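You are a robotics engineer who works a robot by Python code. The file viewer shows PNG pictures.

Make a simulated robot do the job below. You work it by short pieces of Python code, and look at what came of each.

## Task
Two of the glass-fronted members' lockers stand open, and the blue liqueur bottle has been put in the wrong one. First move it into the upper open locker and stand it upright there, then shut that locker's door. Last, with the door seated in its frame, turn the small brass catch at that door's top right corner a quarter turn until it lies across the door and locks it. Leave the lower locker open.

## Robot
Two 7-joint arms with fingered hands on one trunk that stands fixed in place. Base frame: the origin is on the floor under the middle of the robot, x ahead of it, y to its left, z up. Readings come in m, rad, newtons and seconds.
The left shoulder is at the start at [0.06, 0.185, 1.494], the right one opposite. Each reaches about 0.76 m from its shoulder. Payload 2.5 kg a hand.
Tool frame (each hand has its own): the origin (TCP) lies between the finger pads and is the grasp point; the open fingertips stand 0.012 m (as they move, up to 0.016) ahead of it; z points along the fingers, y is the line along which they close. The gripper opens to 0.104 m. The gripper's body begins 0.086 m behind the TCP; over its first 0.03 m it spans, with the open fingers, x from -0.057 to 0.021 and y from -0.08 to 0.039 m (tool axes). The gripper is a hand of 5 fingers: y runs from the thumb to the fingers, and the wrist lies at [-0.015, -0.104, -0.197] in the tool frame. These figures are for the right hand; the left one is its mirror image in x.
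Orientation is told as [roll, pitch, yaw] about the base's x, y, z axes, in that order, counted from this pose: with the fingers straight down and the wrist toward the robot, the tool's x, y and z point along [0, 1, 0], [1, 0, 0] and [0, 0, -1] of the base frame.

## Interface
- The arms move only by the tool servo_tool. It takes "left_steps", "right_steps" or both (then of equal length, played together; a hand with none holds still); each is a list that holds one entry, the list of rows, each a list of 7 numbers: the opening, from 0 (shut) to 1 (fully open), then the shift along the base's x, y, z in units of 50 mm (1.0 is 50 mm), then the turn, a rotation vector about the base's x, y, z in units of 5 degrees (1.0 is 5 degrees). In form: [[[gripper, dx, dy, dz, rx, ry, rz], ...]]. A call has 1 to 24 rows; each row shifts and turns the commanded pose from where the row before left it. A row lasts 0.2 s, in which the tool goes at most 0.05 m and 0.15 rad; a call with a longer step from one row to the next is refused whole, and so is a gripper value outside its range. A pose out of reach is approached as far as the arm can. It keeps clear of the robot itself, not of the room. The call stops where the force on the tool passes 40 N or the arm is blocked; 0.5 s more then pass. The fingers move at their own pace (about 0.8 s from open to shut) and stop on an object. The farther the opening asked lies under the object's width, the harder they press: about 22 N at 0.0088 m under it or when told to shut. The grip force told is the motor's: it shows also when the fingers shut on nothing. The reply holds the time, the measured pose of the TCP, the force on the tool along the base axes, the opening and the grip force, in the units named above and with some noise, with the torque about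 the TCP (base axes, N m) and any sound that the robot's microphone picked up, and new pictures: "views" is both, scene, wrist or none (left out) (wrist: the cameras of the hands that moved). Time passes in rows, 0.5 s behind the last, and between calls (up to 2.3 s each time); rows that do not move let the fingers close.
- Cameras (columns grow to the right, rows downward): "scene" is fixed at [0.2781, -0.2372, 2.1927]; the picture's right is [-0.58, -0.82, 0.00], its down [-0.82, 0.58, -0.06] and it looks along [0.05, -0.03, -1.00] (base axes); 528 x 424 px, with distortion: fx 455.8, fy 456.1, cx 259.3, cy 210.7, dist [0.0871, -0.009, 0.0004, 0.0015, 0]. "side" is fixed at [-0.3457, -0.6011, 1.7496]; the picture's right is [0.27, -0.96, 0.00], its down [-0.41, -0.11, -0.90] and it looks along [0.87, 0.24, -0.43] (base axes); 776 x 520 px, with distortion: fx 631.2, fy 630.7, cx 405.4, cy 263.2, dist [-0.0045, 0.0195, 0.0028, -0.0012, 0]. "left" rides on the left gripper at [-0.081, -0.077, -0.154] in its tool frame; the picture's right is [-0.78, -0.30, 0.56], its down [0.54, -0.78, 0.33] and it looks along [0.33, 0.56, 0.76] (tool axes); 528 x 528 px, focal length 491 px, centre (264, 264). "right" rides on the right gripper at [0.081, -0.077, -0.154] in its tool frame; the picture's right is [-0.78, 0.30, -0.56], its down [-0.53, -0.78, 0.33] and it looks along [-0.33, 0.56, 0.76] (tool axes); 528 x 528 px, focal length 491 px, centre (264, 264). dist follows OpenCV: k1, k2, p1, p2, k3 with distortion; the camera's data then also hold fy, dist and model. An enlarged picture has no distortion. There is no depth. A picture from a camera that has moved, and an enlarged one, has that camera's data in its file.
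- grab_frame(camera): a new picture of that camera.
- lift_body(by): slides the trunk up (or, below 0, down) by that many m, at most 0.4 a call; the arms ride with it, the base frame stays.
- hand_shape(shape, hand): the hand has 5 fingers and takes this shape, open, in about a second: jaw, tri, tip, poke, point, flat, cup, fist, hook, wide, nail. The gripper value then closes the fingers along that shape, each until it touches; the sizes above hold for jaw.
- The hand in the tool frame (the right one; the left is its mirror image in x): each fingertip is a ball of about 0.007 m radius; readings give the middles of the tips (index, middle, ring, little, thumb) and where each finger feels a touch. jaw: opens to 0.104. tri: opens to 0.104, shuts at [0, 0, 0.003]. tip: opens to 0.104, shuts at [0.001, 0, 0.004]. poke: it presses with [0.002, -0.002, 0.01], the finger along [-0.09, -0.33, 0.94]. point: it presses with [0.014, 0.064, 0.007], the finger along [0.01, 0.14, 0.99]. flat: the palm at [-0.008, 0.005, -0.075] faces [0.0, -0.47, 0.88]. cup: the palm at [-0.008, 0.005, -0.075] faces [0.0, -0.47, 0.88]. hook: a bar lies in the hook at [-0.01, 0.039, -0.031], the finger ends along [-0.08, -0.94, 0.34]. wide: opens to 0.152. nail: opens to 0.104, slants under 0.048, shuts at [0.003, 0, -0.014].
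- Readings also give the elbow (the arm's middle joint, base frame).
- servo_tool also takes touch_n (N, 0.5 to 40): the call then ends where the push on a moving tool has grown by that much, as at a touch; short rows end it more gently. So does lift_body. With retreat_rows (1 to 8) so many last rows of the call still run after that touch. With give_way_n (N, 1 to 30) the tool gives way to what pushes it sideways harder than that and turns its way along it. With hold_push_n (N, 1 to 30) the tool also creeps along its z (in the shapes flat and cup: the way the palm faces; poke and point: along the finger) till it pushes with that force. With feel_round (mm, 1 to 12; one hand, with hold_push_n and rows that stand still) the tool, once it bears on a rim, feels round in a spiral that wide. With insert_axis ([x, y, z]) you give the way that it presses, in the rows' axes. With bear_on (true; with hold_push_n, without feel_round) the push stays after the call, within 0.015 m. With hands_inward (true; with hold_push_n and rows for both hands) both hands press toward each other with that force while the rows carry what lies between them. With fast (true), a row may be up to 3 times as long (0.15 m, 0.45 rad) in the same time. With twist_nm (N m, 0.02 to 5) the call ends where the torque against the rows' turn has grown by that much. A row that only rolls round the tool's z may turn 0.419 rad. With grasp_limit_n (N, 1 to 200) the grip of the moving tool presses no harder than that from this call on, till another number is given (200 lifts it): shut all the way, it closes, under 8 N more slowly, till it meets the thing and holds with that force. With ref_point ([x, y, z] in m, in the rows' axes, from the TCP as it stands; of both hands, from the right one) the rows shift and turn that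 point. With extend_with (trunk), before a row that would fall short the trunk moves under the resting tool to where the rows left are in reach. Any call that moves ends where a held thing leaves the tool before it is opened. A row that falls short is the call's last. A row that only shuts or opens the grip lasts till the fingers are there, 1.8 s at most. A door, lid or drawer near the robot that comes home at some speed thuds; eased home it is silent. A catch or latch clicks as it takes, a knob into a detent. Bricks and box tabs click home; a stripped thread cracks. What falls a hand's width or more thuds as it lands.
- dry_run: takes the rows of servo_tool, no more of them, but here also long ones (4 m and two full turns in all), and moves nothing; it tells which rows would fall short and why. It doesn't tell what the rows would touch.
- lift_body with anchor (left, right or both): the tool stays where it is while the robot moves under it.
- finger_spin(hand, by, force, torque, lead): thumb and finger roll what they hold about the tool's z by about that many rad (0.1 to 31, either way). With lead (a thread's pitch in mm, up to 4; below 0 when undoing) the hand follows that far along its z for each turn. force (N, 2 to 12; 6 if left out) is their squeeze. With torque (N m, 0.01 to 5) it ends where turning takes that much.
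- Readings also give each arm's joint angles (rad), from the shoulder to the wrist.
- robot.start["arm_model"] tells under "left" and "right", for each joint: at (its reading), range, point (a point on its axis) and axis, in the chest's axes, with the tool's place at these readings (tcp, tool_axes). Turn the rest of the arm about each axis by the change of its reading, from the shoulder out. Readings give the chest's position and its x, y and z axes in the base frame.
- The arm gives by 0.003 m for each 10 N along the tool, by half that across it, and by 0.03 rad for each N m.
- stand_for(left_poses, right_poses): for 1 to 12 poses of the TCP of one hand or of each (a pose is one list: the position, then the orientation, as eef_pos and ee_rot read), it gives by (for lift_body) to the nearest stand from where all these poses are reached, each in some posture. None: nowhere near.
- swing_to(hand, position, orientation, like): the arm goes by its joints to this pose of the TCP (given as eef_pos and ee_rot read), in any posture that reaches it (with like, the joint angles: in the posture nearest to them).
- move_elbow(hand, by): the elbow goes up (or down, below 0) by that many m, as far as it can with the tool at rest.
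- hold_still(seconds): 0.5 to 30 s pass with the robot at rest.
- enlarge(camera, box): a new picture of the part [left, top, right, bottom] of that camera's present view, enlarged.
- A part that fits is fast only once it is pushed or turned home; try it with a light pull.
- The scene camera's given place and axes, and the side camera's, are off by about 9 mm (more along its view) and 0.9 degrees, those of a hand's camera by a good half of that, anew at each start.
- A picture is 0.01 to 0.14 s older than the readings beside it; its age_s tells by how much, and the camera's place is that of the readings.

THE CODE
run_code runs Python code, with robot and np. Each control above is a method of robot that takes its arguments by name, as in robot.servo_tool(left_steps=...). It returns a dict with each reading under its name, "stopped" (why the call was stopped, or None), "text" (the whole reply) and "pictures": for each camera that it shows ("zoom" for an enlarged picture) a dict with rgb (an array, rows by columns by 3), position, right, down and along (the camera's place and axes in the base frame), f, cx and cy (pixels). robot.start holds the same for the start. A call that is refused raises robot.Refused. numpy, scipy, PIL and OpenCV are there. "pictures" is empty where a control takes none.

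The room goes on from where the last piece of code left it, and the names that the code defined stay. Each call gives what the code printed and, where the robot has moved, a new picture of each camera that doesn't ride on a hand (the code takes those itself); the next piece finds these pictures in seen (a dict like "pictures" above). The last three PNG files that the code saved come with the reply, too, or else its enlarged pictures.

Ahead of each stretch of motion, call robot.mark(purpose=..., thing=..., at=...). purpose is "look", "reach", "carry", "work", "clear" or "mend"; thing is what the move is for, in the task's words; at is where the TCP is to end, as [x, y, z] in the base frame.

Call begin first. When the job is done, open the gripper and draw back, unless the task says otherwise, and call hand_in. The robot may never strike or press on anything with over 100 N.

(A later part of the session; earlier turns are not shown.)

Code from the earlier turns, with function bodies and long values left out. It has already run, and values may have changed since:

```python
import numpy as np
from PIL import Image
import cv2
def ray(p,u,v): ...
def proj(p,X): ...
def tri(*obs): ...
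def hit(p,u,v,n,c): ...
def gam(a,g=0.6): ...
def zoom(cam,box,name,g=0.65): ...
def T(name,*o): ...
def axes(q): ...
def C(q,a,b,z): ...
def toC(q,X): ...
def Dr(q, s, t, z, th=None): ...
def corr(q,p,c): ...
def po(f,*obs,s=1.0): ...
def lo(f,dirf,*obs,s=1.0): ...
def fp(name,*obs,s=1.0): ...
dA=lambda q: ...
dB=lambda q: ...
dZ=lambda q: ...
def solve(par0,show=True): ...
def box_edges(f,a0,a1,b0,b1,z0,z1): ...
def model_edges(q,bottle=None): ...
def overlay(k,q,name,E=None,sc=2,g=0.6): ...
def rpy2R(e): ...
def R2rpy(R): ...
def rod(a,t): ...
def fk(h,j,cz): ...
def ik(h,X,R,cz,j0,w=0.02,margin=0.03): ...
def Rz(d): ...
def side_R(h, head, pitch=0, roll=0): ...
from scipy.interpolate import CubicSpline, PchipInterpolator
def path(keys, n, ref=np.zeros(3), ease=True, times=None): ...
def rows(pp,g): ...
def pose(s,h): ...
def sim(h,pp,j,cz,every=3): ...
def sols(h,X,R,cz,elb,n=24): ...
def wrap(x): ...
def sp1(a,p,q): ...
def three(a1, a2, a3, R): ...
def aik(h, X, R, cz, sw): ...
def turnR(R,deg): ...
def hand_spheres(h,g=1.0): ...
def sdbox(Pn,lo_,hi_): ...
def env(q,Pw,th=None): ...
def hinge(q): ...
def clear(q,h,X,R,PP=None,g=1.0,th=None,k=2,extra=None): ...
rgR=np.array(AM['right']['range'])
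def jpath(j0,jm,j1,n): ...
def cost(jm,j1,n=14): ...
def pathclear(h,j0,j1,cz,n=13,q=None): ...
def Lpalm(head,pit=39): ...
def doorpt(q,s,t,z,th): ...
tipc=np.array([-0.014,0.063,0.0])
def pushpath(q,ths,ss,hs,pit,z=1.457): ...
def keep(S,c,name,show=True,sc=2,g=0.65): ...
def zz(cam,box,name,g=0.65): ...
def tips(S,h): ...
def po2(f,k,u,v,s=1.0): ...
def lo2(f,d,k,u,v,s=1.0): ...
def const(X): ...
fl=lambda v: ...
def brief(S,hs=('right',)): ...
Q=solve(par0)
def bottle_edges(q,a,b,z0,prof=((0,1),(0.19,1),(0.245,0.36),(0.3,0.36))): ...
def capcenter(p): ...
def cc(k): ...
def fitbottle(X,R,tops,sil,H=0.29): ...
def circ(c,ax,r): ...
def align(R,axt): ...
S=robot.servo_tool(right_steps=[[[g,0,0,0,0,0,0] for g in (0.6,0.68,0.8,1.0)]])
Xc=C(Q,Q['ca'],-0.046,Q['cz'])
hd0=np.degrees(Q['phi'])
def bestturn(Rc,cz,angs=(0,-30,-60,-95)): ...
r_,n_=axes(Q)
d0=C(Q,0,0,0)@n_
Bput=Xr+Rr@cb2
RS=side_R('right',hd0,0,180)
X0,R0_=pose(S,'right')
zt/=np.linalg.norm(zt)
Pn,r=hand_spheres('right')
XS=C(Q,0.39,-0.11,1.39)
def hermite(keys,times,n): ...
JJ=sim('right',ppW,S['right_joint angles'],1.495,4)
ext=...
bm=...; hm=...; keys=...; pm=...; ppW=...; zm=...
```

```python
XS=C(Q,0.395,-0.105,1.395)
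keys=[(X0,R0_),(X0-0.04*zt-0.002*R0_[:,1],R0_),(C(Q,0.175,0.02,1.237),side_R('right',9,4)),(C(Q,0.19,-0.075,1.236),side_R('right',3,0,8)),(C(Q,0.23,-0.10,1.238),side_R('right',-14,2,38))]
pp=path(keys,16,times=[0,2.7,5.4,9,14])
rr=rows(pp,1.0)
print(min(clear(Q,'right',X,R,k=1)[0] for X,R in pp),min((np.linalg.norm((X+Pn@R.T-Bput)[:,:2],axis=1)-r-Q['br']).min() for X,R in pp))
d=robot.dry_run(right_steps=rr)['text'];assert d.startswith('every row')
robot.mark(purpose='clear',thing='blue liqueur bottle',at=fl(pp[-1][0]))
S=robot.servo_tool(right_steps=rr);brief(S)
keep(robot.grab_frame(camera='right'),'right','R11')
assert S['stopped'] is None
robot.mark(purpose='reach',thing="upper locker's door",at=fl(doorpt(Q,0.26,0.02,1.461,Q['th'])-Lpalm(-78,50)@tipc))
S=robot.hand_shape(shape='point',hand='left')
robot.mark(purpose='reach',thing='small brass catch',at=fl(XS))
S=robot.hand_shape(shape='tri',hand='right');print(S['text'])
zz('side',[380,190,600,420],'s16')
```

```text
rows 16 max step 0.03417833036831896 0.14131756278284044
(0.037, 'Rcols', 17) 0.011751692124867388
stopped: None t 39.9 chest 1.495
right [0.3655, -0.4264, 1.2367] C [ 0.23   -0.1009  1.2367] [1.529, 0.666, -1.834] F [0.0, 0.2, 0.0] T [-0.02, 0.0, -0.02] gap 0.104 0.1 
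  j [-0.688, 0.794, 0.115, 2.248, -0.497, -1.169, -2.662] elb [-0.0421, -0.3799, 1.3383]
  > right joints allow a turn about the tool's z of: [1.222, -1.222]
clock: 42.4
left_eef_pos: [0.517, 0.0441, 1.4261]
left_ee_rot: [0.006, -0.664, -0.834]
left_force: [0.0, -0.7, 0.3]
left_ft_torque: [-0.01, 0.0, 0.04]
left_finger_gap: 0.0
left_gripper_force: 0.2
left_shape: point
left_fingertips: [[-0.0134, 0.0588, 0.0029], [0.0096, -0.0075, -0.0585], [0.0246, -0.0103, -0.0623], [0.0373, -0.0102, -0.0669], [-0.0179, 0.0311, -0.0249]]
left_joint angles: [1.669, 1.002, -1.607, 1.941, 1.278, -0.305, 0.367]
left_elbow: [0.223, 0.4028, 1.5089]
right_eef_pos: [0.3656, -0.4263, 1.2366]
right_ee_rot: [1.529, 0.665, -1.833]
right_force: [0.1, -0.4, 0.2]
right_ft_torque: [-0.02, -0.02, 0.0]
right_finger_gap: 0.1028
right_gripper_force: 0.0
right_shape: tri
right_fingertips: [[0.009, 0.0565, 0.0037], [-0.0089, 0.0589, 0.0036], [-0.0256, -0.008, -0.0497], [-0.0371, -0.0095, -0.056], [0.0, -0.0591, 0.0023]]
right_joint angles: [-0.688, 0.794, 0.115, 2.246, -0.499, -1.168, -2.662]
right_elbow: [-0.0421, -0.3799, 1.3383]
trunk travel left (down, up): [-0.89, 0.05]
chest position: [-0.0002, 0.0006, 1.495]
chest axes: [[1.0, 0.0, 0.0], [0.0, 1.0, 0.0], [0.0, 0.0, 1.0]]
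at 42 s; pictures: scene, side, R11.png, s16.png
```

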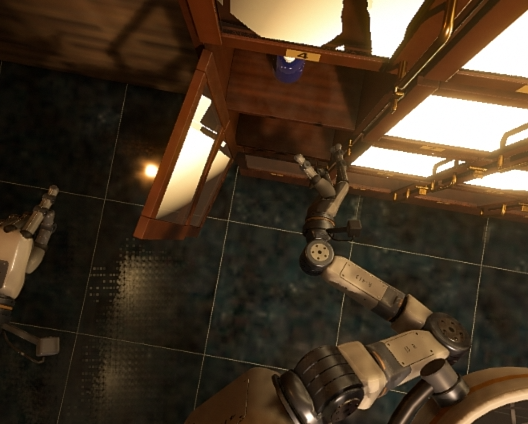

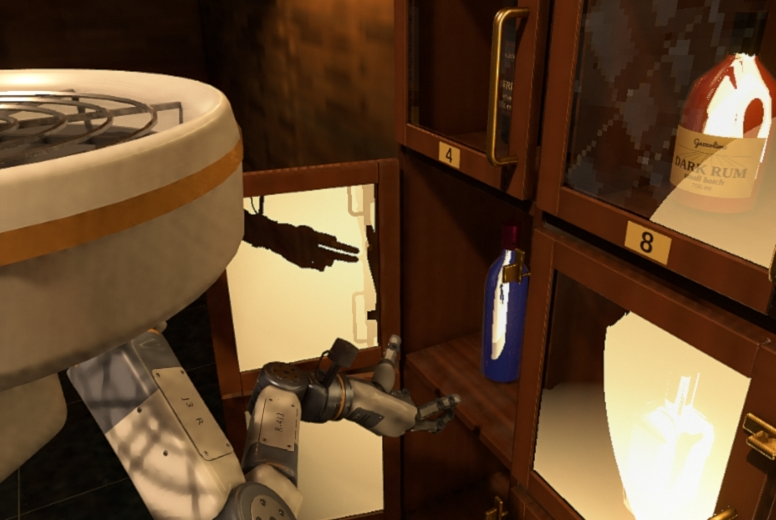

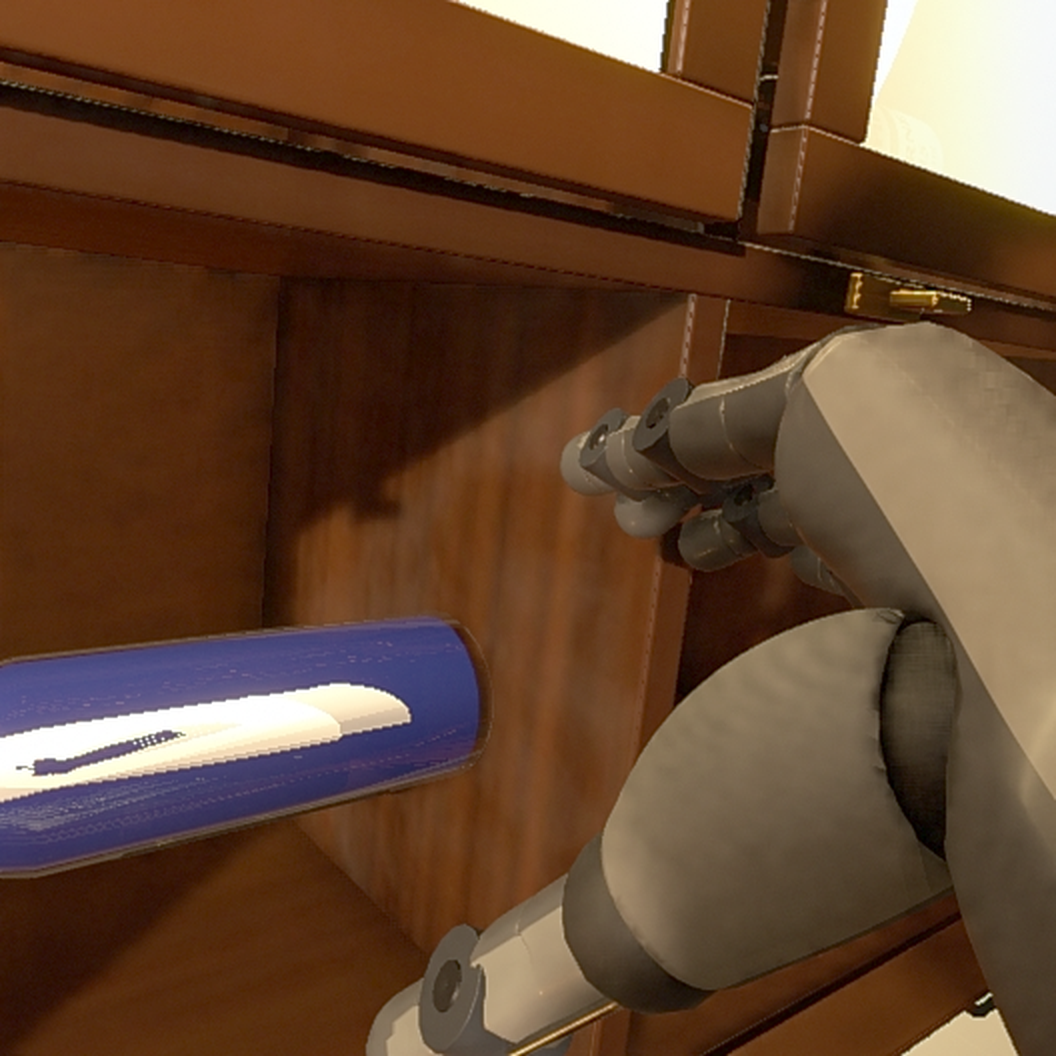

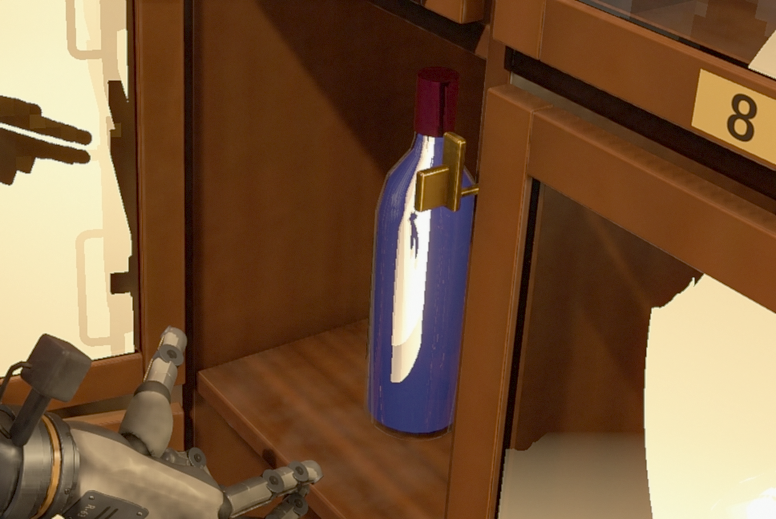

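```python
tipc=np.array(S['left_fingertips'][0]);ZR=1.461
X0,R0_=pose(S,'right')
keys=[(X0,R0_),(C(Q,0.29,-0.103,1.248),side_R('right',hd0+6,5,85)),(C(Q,0.37,-0.108,1.34),side_R('right',hd0,7,148)),(XS,RS)]
ppR=path(keys,22,times=[0,7,15.5,20.3]);gR=np.interp(np.arange(22),[0,6,21],[1,1,0.36]);rR=rows(ppR,gR)
XL0,RL0=pose(S,'left');RLa=Lpalm(-80,50);XLa=doorpt(Q,0.26,0.007+0.012,ZR,Q['th'])-RLa@tipc
ppL=path([(XL0,RL0),(XLa,RLa)],22,ref=tipc);rL=rows(ppL,1.0)
print(min(clear(Q,'right',X,R,k=1)[0] for X,R in ppR))
PnL=np.vstack([np.array(S['left_fingertips']),[[-0.011,0.05,-0.03],[-0.01,0.035,-0.065],[-0.012,-0.005,-0.06],[-0.005,-0.03,-0.095],[0.015,-0.104,-0.197],[-0.085,-0.085,-0.165],[0.02,0.035,-0.035],[0.04,0.03,-0.04]]]);rLs=np.array([0.007,0.008,0.008,0.008,0.009,0.01,0.014,0.014,0.024,0.058,0.03,0.012,0.012])
def clearL(X,R,th,skip=0):
    D=env(Q,(X+PnL@R.T)[skip:],th);return min((round(float((v-rLs[skip:]).min()),3),n,int((v-rLs[skip:]).argmin())+skip) for n,v in D.items())
print(min(clearL(X,R,Q['th']) for X,R in ppL),min(clearL(X,R,Q['th'],1) for X,R in ppL))
print('right standby vs sweep',min(clear(Q,'right',XS,RS,g=0.36,th=t,k=1)[0] for t in np.linspace(0,1.7,35)))
d=robot.dry_run(right_steps=rR,left_steps=rL)['text'];print(d.split('\n')[0]);assert d.startswith('every row')
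robot.mark(purpose='reach',thing="upper locker's door",at=fl(XLa))
S=robot.servo_tool(right_steps=rR,left_steps=rL);brief(S,('right','left'))
keep(robot.grab_frame(camera='right'),'right','R12');keep(robot.grab_frame(camera='left'),'left','L2')
zz('scene',[90,150,220,260],'c12')
```

```text
rows 22 max step 0.01770016335748476 0.1453671257710169
rows 22 max step 0.006112790141847214 0.02984530898090334
(0.042, 'catchU', 1)
(0.012, 'doorU', 0) (0.022, 'doorU', 4)
right standby vs sweep (0.044, 'doorU', 8)
every row is in reach
stopped: None t 47.3 chest 1.4954
right [0.2467, -0.541, 1.3944] C [ 0.395  -0.1048  1.3944] [-1.562, 0.004, 0.795] F [-0.1, 0.5, 0.2] T [0.0, 0.02, -0.01] gap 0.0373 0.1 
  j [-0.445, 0.276, 1.524, 2.066, 1.784, -1.136, -2.396] elb [-0.048, -0.2802, 1.2654]
left [0.4574, -0.0491, 1.4266] C [-0.1029 -0.3008  1.4266] [0.0, -0.693, -1.398] F [0.1, -0.1, -0.1] T [-0.01, 0.02, 0.02] gap 0.0 0.1 
  j [1.354, 0.726, -1.22, 1.71, 2.238, -0.642, -0.803] elb [0.2705, 0.3489, 1.4551]
  > left joints allow a turn about the tool's z of: [2.443, -0.349]
  > right joints allow a turn about the tool's z of: [1.571, -1.745]
at 47 s; pictures: scene, side, R12.png, L2.png, c12.png
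```

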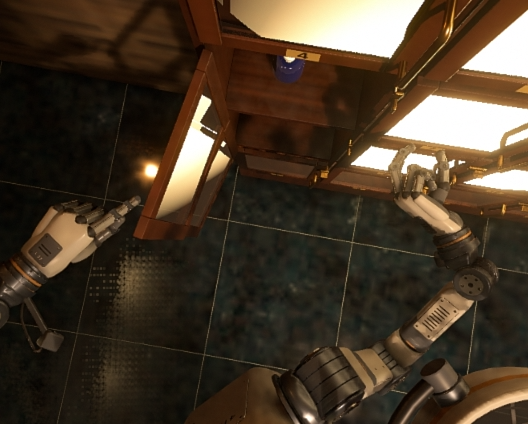

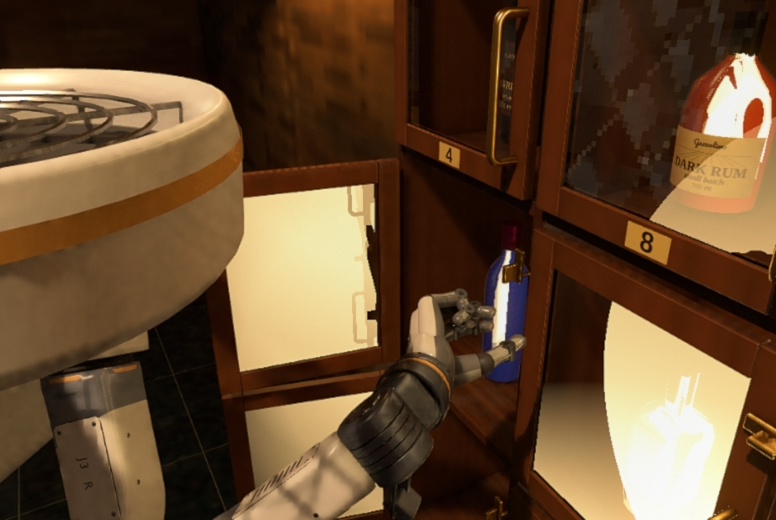

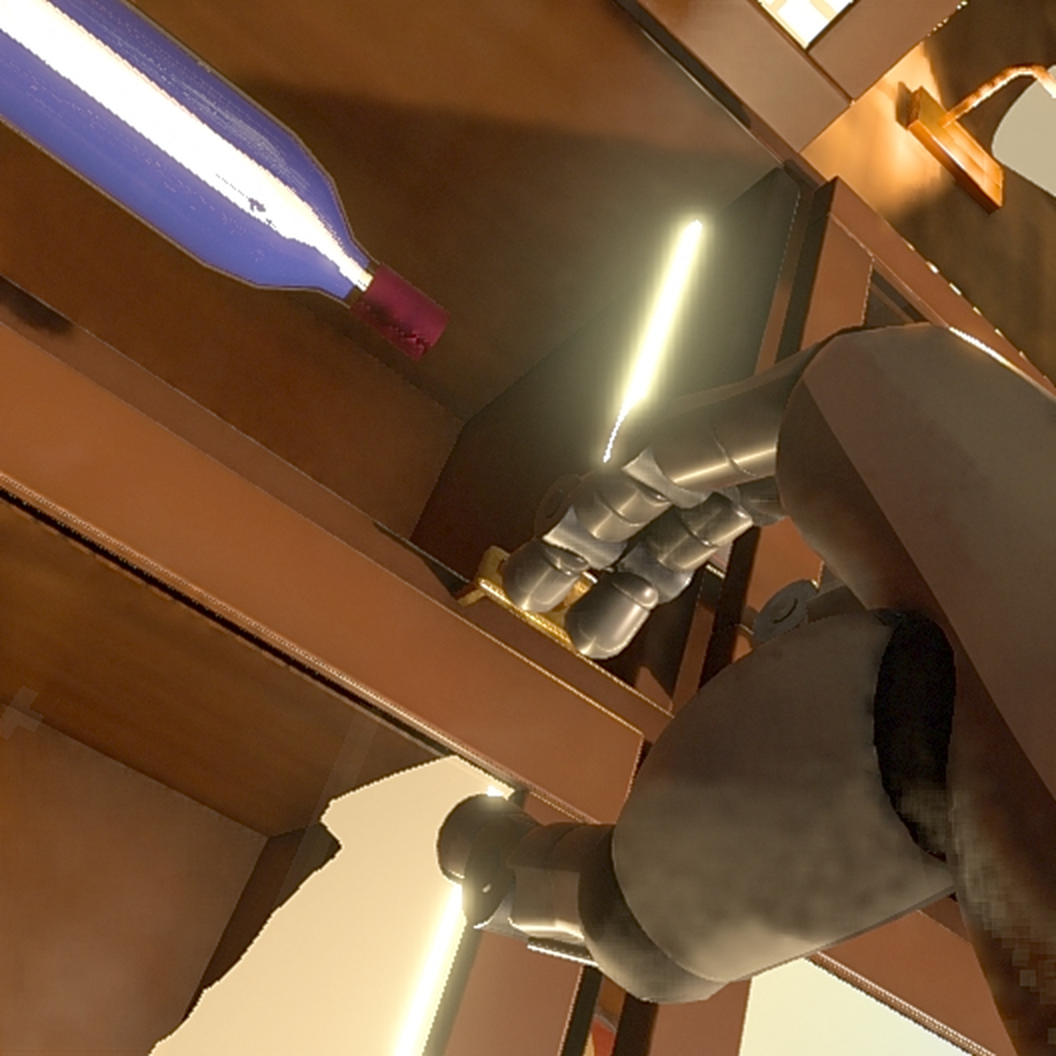

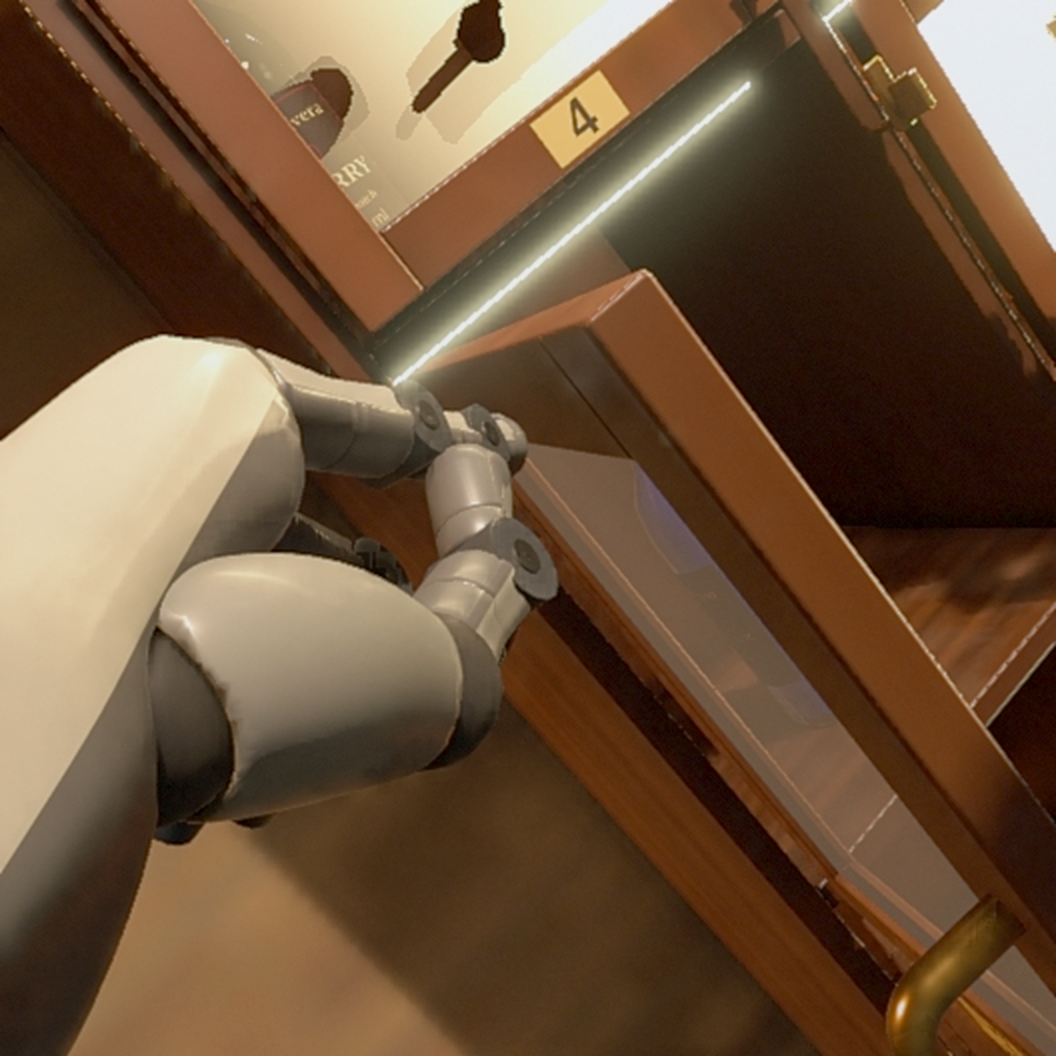

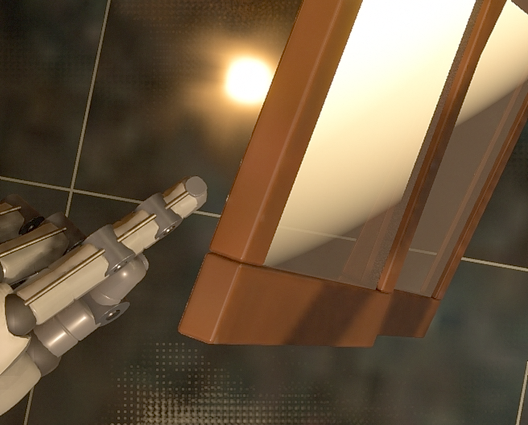

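```python
v=np.array([0.35,0.6,0.85]+[1]*13+[0.95,0.85,0.75,0.65,0.55,0.45,0.35,0.25]);u=np.r_[0,np.cumsum(v)]/v.sum()
th0=np.degrees(Q['th'])+np.degrees(0.012/0.26)
ths=th0+u*(6-th0)
sf=PchipInterpolator([0,10,25,50,80,105],[0.105,0.122,0.17,0.235,0.257,0.26]);hf=PchipInterpolator([0,50,104],[-60,-67,-80])
def Lpose(th,t=0.007): R=Lpalm(float(hf(th)),50);return doorpt(Q,float(sf(max(th,0))),t,ZR,np.radians(th))-R@tipc,R
ppL=[pose(S,'left')]+[Lpose(t) for t in ths[1:]]
rL=rows(ppL,1.0);JL=sim('left',ppL,S['left_joint angles'],1.495,6)
print([clearL(X,R,np.radians(min(t,100.7)),1) for (X,R),t in list(zip(ppL,ths))[::3]])
fin=[(Lpose(0,0.007-d)[0],Lpose(0)[1]) for d in (0,0.008)]
print(robot.dry_run(left_steps=rows(ppL[::2]+fin,1.0))['text'].split('\n')[0])
d=robot.dry_run(left_steps=rL)['text'];print(d.split('\n')[0]);assert d.startswith('every row')
robot.mark(purpose='work',thing="upper locker's door",at=fl(ppL[-1][0]))
S=robot.servo_tool(left_steps=rL);brief(S,('left',));print(S['left_fingertips'][0],ppL[-1][0])
keep(robot.grab_frame(camera='left'),'left','L3');keep(robot.grab_frame(camera='right'),'right','R13')
zz('scene',[190,20,430,170],'c13')
```

```text
rows 24 max step 0.023265522474482166 0.02368456384084443
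0 [ 1.36  0.73 -1.22  1.71  2.24 -0.64 -0.8 ] 0.0 0.0 elb [0.27 0.35 1.46] wr [0.44 0.16 1.51] tcpC [-0.103 -0.301  1.427]
6 [ 1.41  0.65 -1.34  2.15  1.08 -0.45  0.46] 0.0 0.0 elb [0.29 0.33 1.46] wr [0.33 0.08 1.51] tcpC [ 0.009 -0.308  1.425]
12 [ 1.28  0.08 -1.28  2.    0.5  -0.88  0.86] 0.0 0.0 elb [0.32 0.19 1.42] wr [ 0.28 -0.05  1.51] tcpC [ 0.119 -0.242  1.425]
18 [ 1.37 -0.21 -1.3   1.38  0.55 -0.66  0.75] 0.0 0.0 elb [0.32 0.11 1.45] wr [ 0.34 -0.14  1.51] tcpC [ 0.12  -0.123  1.425]
24 [ 1.44 -0.28 -1.33  1.1   0.72 -0.5   0.61] 0.0 0.0 elb [0.31 0.09 1.47] wr [ 0.39 -0.15  1.51] tcpC [ 0.09  -0.08   1.425]
[(0.023, 'doorU', 4), (0.012, 'doorU', 5), (0.017, 'doorU', 5), (0.02, 'doorU', 5), (0.023, 'doorU', 5), (0.025, 'doorU', 5), (0.025, 'doorU', 5), (0.025, 'doorU', 5), (0.024, 'doorU', 5)]
rows 14 max step 0.04602288361358777 0.04492353947667703
every row is in reach
every row is in reach
stopped: None t 52.9 chest 1.4948
left [0.4775, -0.3418, 1.4248] C [ 0.0911 -0.0807  1.4248] [-0.007, -0.702, -1.059] F [0.6, 0.5, -0.8] T [0.01, 0.0, 0.0] gap 0.0 0.1 
  j [1.604, -0.26, -1.562, 1.098, 0.721, -0.375, 0.915] elb [0.3186, 0.0966, 1.4999]
  > left joints allow a turn about the tool's z of: [0.175, -0.698]
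[-0.0144, 0.0615, -0.0003] [ 0.4788 -0.3413  1.4254]
at 53 s; pictures: scene, side, L3.png, R13.png, c13.png
```

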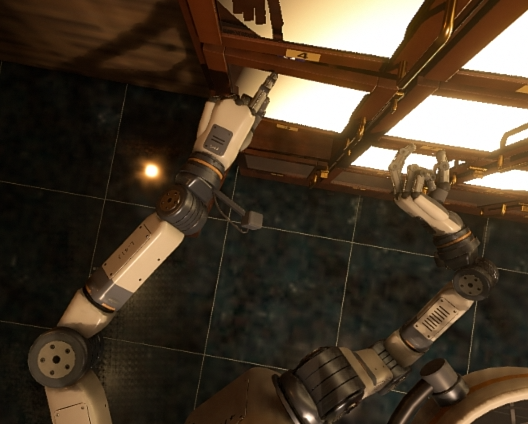

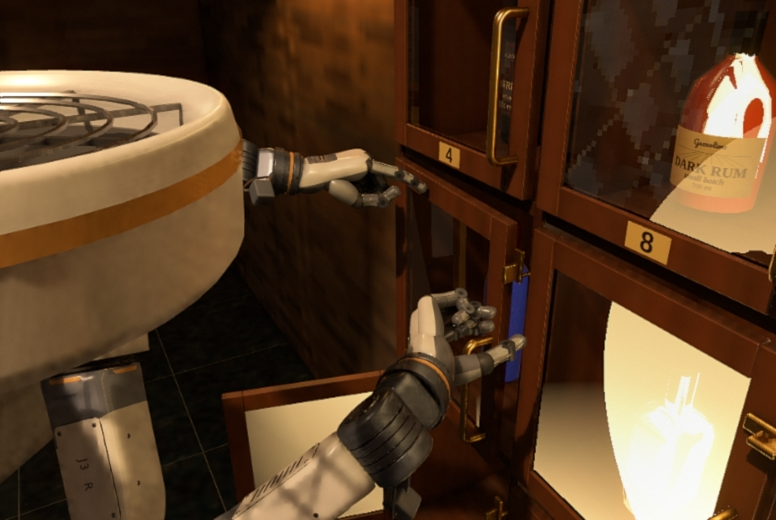

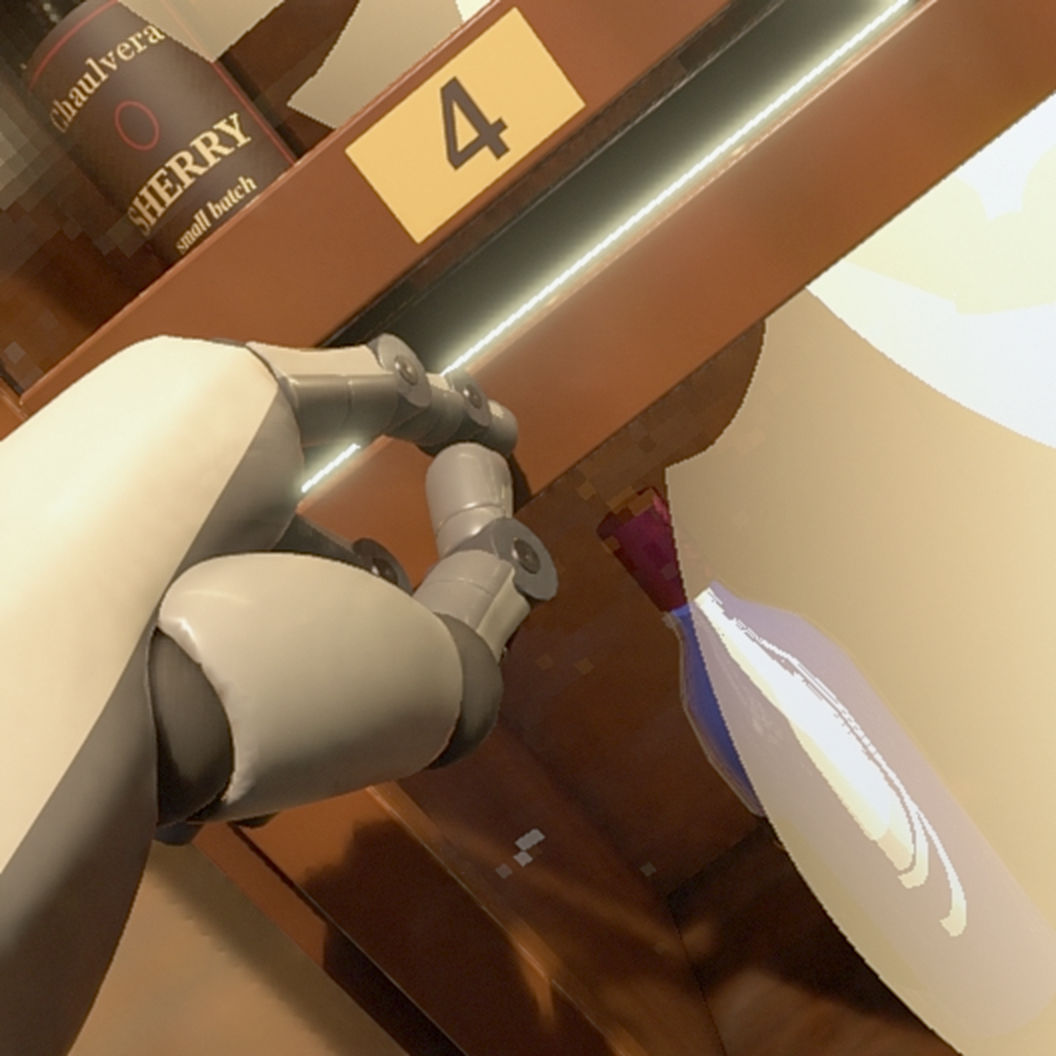

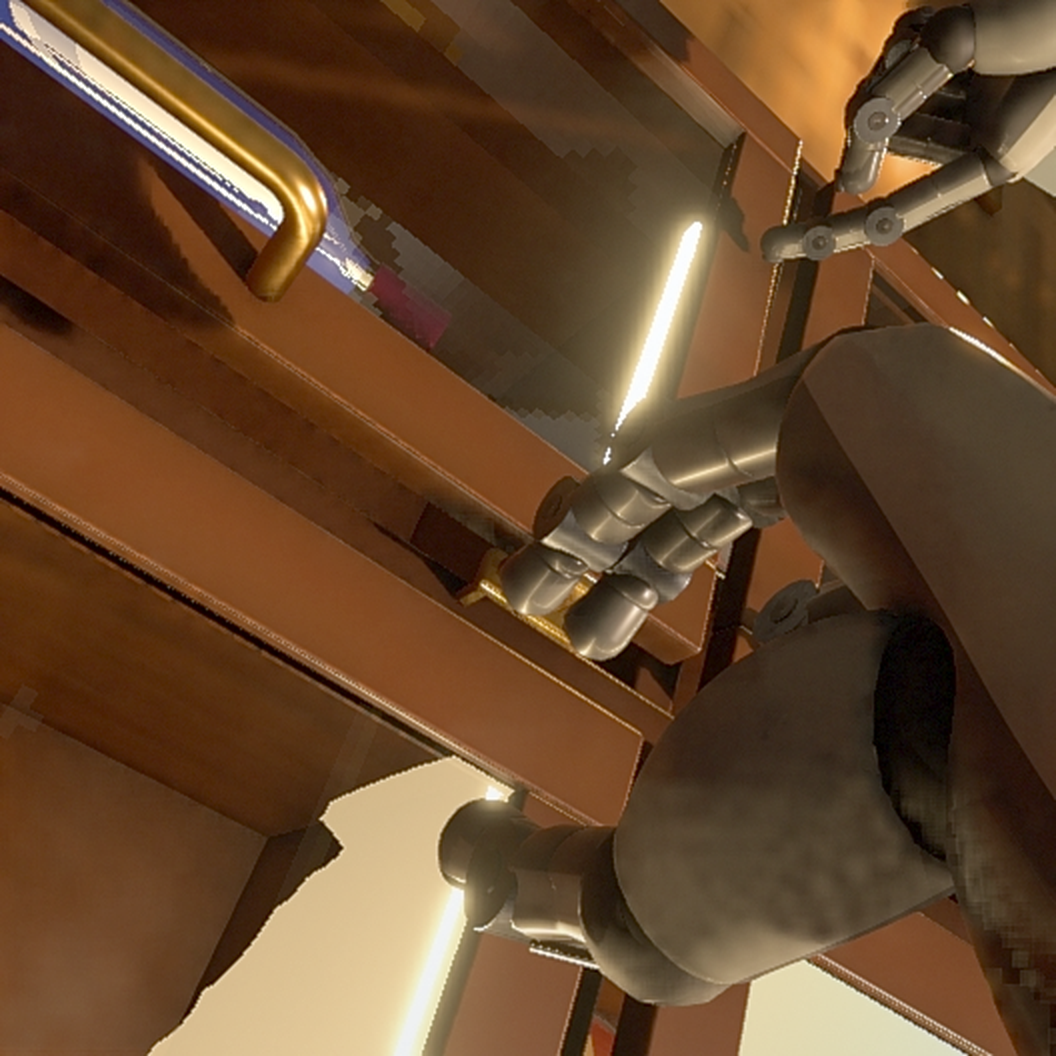

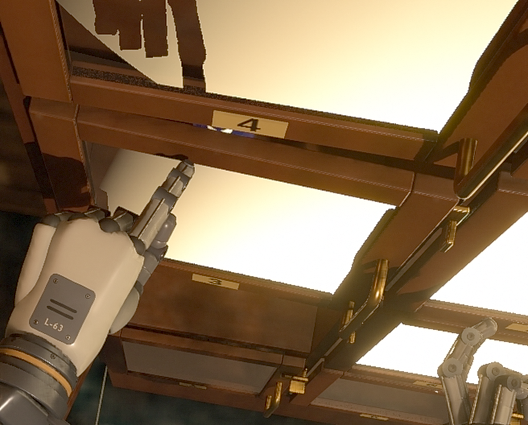

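```python
X,R=pose(S,'left');dv=n_*0.0015-r_*0.0002
rL=[[[1.0]+fl(dv/0.05)+[0,0,0]]*14]
d=robot.dry_run(left_steps=rL)['text'];print(d.split('\n')[0])
robot.mark(purpose='work',thing="upper locker's door",at=fl(X+10*dv))
S=robot.servo_tool(left_steps=rL,touch_n=3.5);brief(S,('left',));print(S['left_fingertips'][0],toC(Q,tips(S,'left')[0]))
zz('scene',[350,55,450,135],'c14');zz('side',[450,190,585,300],'s17')
keep(robot.grab_frame(camera='right'),'right','R14')
```

```text
every row is in reach
stopped: stopped in row 11 (left hand): the force on the tool changed by as much as was asked; the commanded pose now lies on the row's line, as far along as the tool got t 55.6 chest 1.4948
left [0.4879, -0.3493, 1.4254] C [ 0.0891 -0.0681  1.4254] [-0.008, -0.702, -1.059] F [-0.8, 0.4, -0.2] T [-0.02, -0.04, -0.09] gap 0.0958 0.0 
  j [1.63, -0.305, -1.602, 0.997, 0.819, -0.314, 0.86] elb [0.3118, 0.0861, 1.5081]
  > left_touch: [[-0.0114, 0.0683, 0.0055], -, -, -, -]
  > left joints allow a turn about the tool's z of: [0.0, -0.524]
  > stopped in row 11 (left hand): the force on the tool changed by as much as was asked; the commanded pose now lies on the row's line, as far along as the tool got
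[-0.0144, 0.0615, -0.0003] [ 0.1158 -0.0272  1.4654]
at 56 s; pictures: scene, side, c14.png, s17.png, R14.png
```

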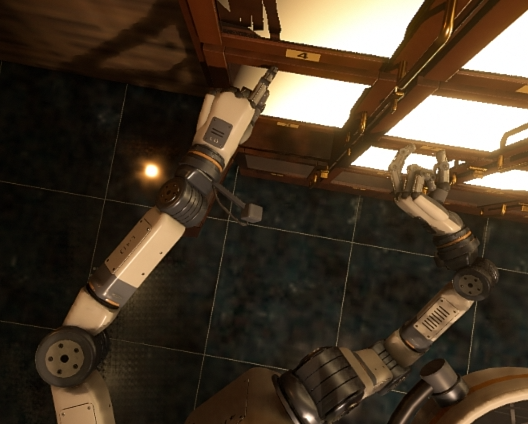

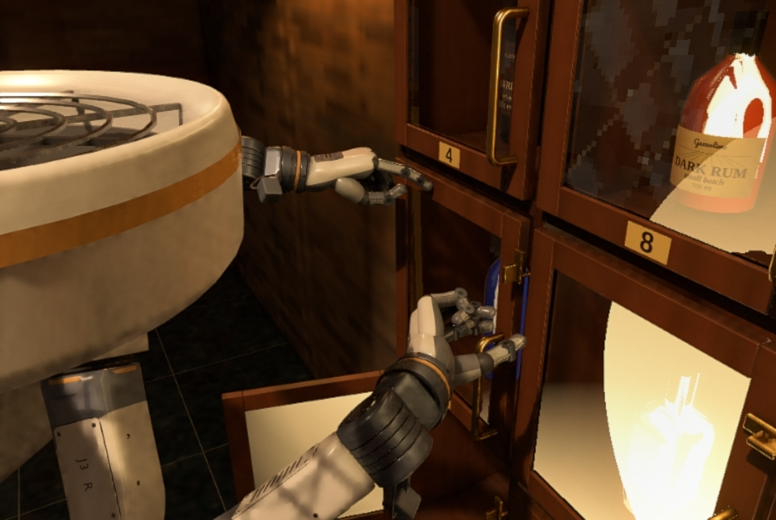

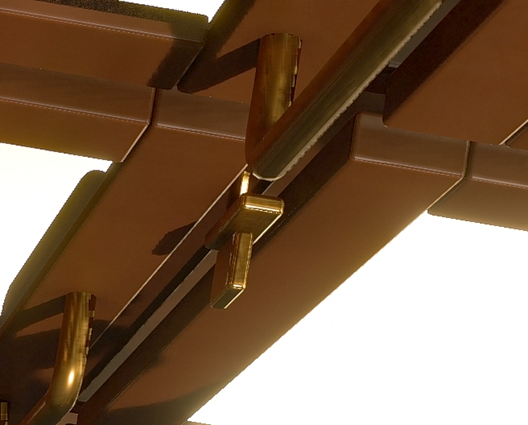

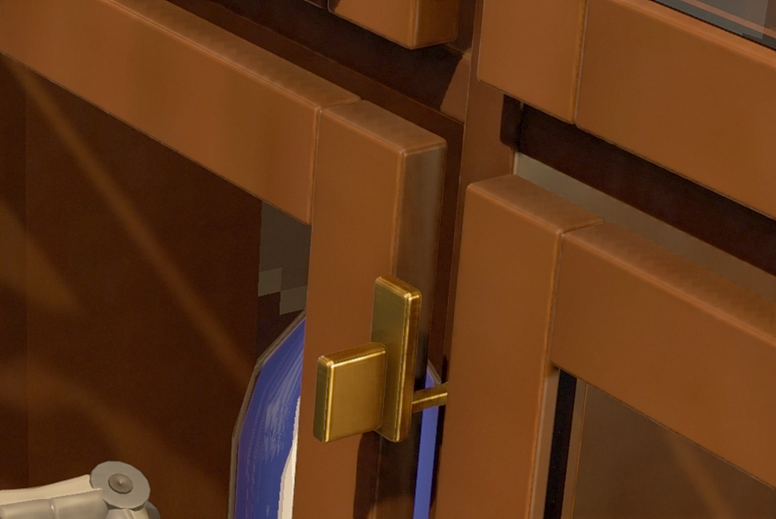

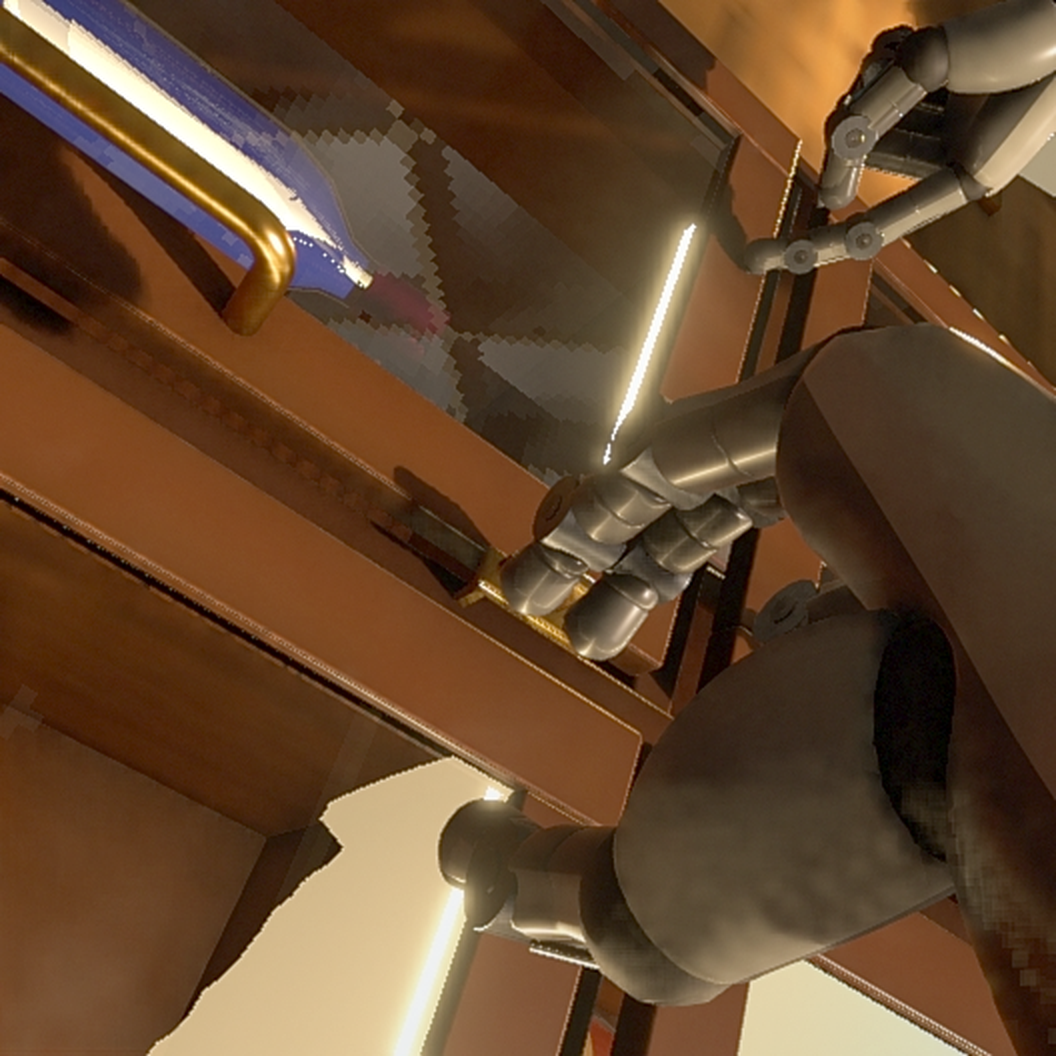

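```python
for nm,k,u,v in (('d3 joint','s17',319,110),('d3 corner','s17',404,152),('d3 back','s17',446,143),('d7 corner','s17',466,187),('d7 joint','s17',562,232),('d7 back','s17',515,175),
   ('d3 joint','c14',152,122),('d3 left','c14',2,99),('d7 corner','c14',352,158),('d7 joint','c14',465,176),('d7 right','c14',526,185)):
    print(nm,k,toC(Q,hit(cc(k),u,v,[0,0,1],Q['ztop'])))
print('tab top front',toC(Q,tri((cc('s17'),325,361),(cc('c14'),235,287))[0]),'tab bot front',toC(Q,tri((cc('s17'),320,438),(cc('c14'),219,306))[0]),'bar top',toC(Q,tri((cc('s17'),398,286),(cc('c14'),263,205))[0]))
print('tab root top',toC(Q,tri((cc('s17'),377,346),(cc('c14'),243,234))[0]))
zz('right',[200,230,400,400],'r3',0.7)
zz('side',[430,280,570,374],'s18');zz('scene',[385,130,475,202],'c15')
for k in ('s18','c15'):
    p=cc(k);uv=proj(p,tips(S,'right'));print(k,np.round(uv,1))
    im=cv2.resize(gam(p['rgb'],0.6),None,fx=2,fy=2,interpolation=cv2.INTER_CUBIC)
    for u in uv: cv2.circle(im,(int(u[0]*2),int(u[1]*2)),3,(0,255,0),-1)
    Image.fromarray(im).save(k+'.png')
print(S['right_fingertips'])
```

```text
d3 joint s17 [ 0.2822 -0.0239  1.4784]
d3 corner s17 [ 0.316  -0.0232  1.4784]
d3 back s17 [ 0.3164 -0.0101  1.4784]
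d7 corner s17 [ 0.3415 -0.0246  1.4784]
d7 joint s17 [ 0.3741 -0.0229  1.4784]
d7 back s17 [ 0.3414 -0.0091  1.4784]
d3 joint c14 [ 0.2806 -0.0217  1.4784]
d3 left c14 [ 0.2359 -0.0219  1.4784]
d7 corner c14 [ 0.3402 -0.023   1.4784]
d7 joint c14 [ 0.3738 -0.023   1.4784]
d7 right c14 [ 0.3918 -0.0228  1.4784]
tab top front [ 0.3236 -0.05    1.4296] tab bot front [ 0.3244 -0.05    1.4082] bar top [ 0.3244 -0.0289  1.446 ]
tab root top [ 0.3235 -0.0331  1.4299]
s18 [[331.1 256.4]
 [329.8 174.4]
 [180.3 256. ]
 [159.5 217.9]
 [495.3 339.7]]
c15 [[143.3 112.8]
 [155.   98.5]
 [258.8 309. ]
 [276.4 327.1]
 [327.5 135. ]]
[[0.0085, 0.0241, 0.0039], [-0.0095, 0.0263, 0.0039], [-0.0249, -0.0063, -0.0555], [-0.0358, -0.0082, -0.0619], [-0.0001, -0.0276, 0.0035]]
at 56 s; pictures: r3.png, s18.png, c15.png
```

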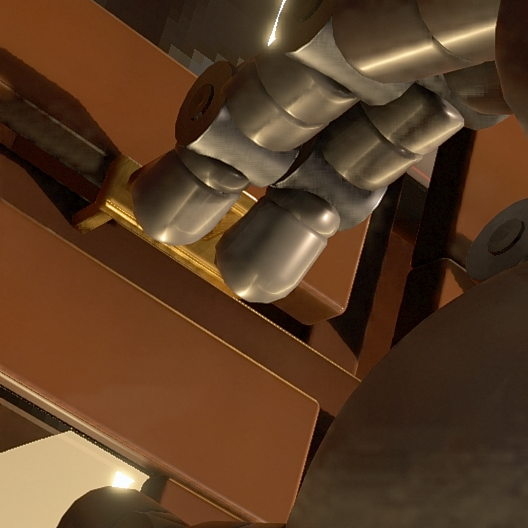

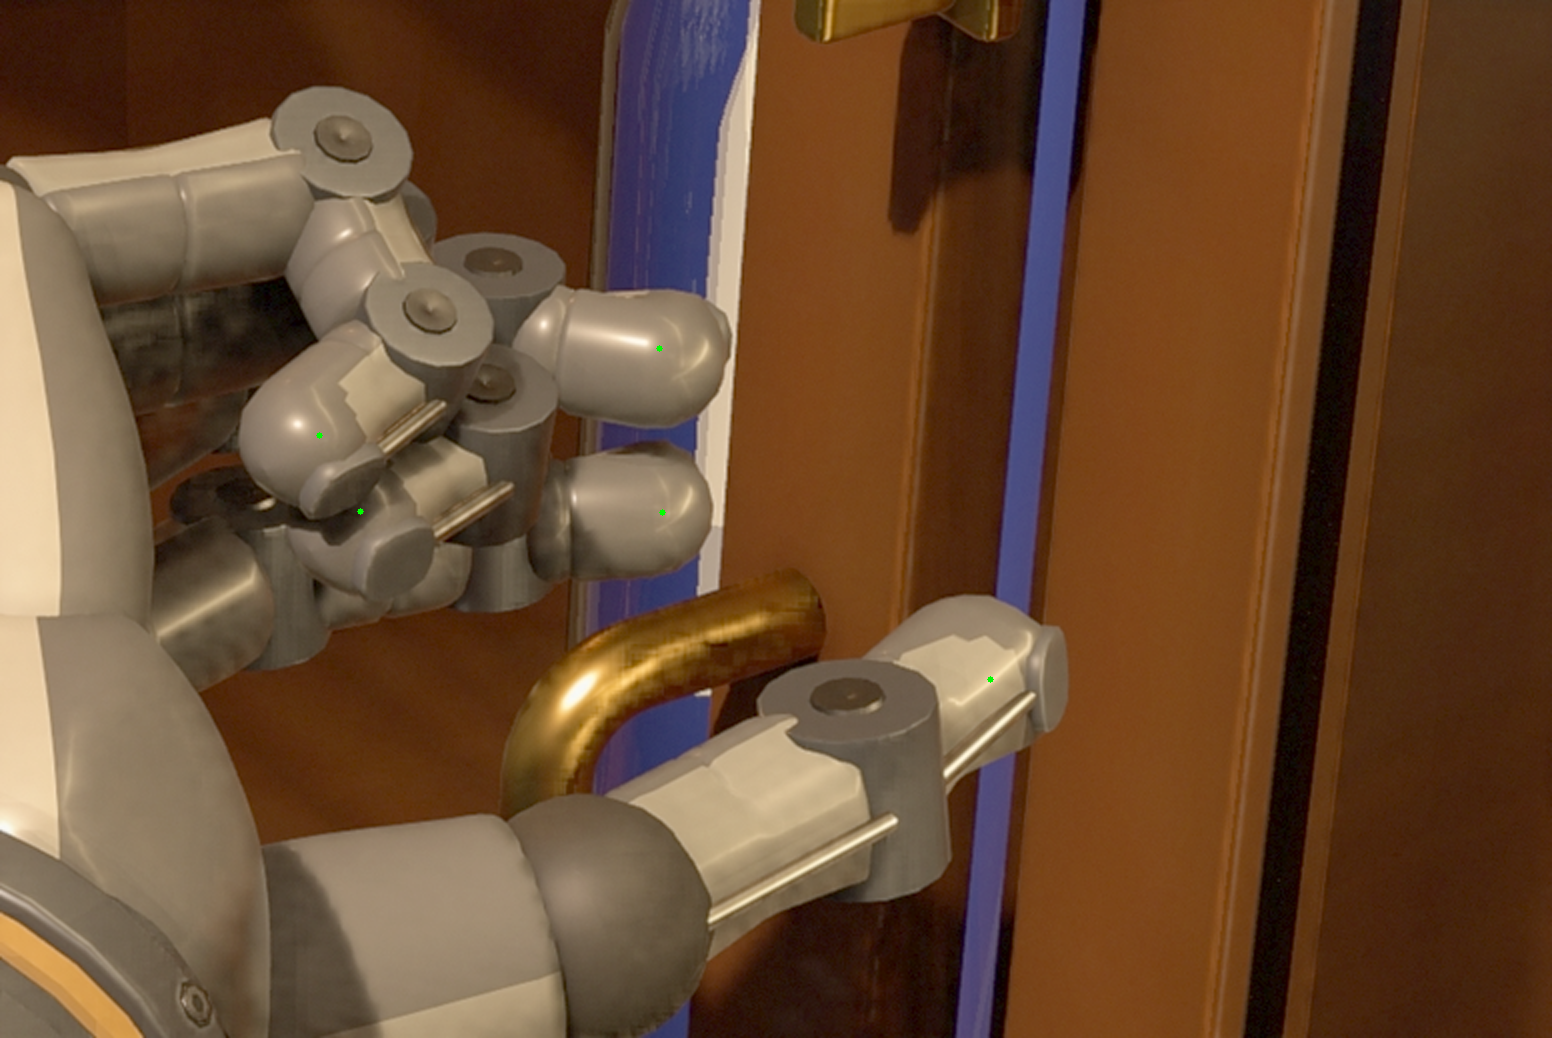

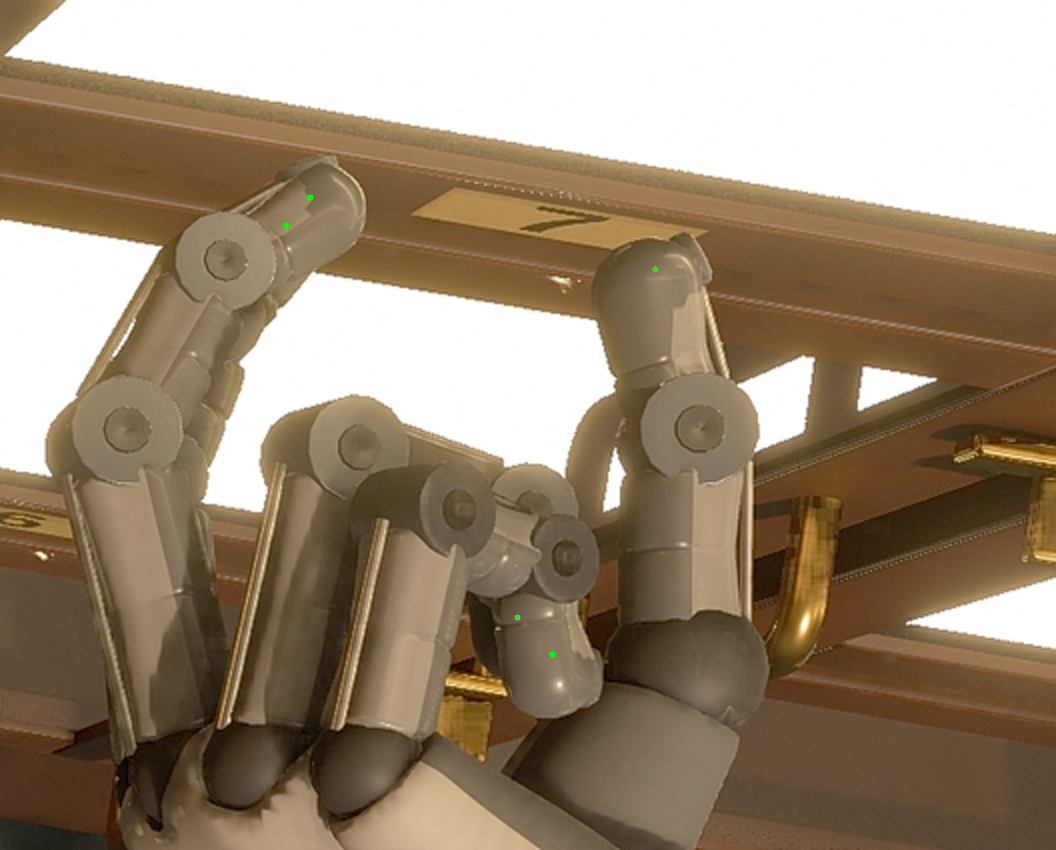

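```python
a0=C(Q,0,0,0)@r_
for nm,k,u,v in (('shaft','s3',345,325),('shaft','s3',386,315),('shaft','s17',416,402),('shaft','s17',445,395),('tab tf','s3',219,268),('tab bf','s3',213,378),('tab tr','s3',293,247),('bar top','s3',321,168)):
    print(nm,k,toC(Q,hit(cc(k),u,v,r_,a0+0.324)))
print('bar bottom right front',toC(Q,hit(cc('s3'),320,378,r_,a0+0.331)),'bar top right front',toC(Q,hit(cc('s3'),338,181,r_,a0+0.331)))
print('shaft in c2',toC(Q,hit(cc('c2'),235,212,[0,0,1],1.413)),toC(Q,hit(cc('c2'),233,236,[0,0,1],1.413)))
# locked neighbour
for nm,u,v,b in (('bar L top front',572,103,-0.032),('bar L bot front',558,150,-0.032),('bar R top front',762,216,-0.032),('bar R bot front',752,262,-0.032),('tab L top front',574,196,-0.051),('tab R top front',677,260,-0.051),('tab R bot front',675,274,-0.051)):
    print(nm,toC(Q,hit(cc('s5'),u,v,n_,d0+b)))
print('shaft in r3',[toC(Q,hit(cc('r3'),u,v,r_,a0+0.324)) for u,v in ((82,221),(102,211))])
```

```text
shaft s3 [ 0.324  -0.0192  1.4109]
shaft s3 [ 0.324  -0.0092  1.4106]
shaft s17 [ 0.324  -0.0189  1.4107]
shaft s17 [ 0.324  -0.0092  1.4103]
tab tf s3 [ 0.324  -0.0505  1.4303]
tab bf s3 [ 0.324  -0.05    1.4074]
tab tr s3 [ 0.324  -0.0334  1.4306]
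bar top s3 [ 0.324  -0.0284  1.4455]
bar bottom right front [ 0.331  -0.0302  1.4056] bar top right front [ 0.331  -0.0301  1.4461]
shaft in c2 [ 0.3239 -0.0073  1.413 ] [ 0.3243 -0.0137  1.413 ]
bar L top front [ 0.6283 -0.032   1.4178]
bar L bot front [ 0.6283 -0.032   1.4054]
bar R top front [ 0.6683 -0.032   1.4187]
bar R bot front [ 0.6693 -0.032   1.4078]
tab L top front [ 0.6431 -0.051   1.4126]
tab R top front [ 0.6647 -0.051   1.4132]
tab R bot front [ 0.6651 -0.051   1.41  ]
shaft in r3 [array([ 0.324 , -0.0024,  1.4106]), array([ 0.324 , -0.0112,  1.4109])]
at 56 s; pictures: none, as the robot has not moved
```

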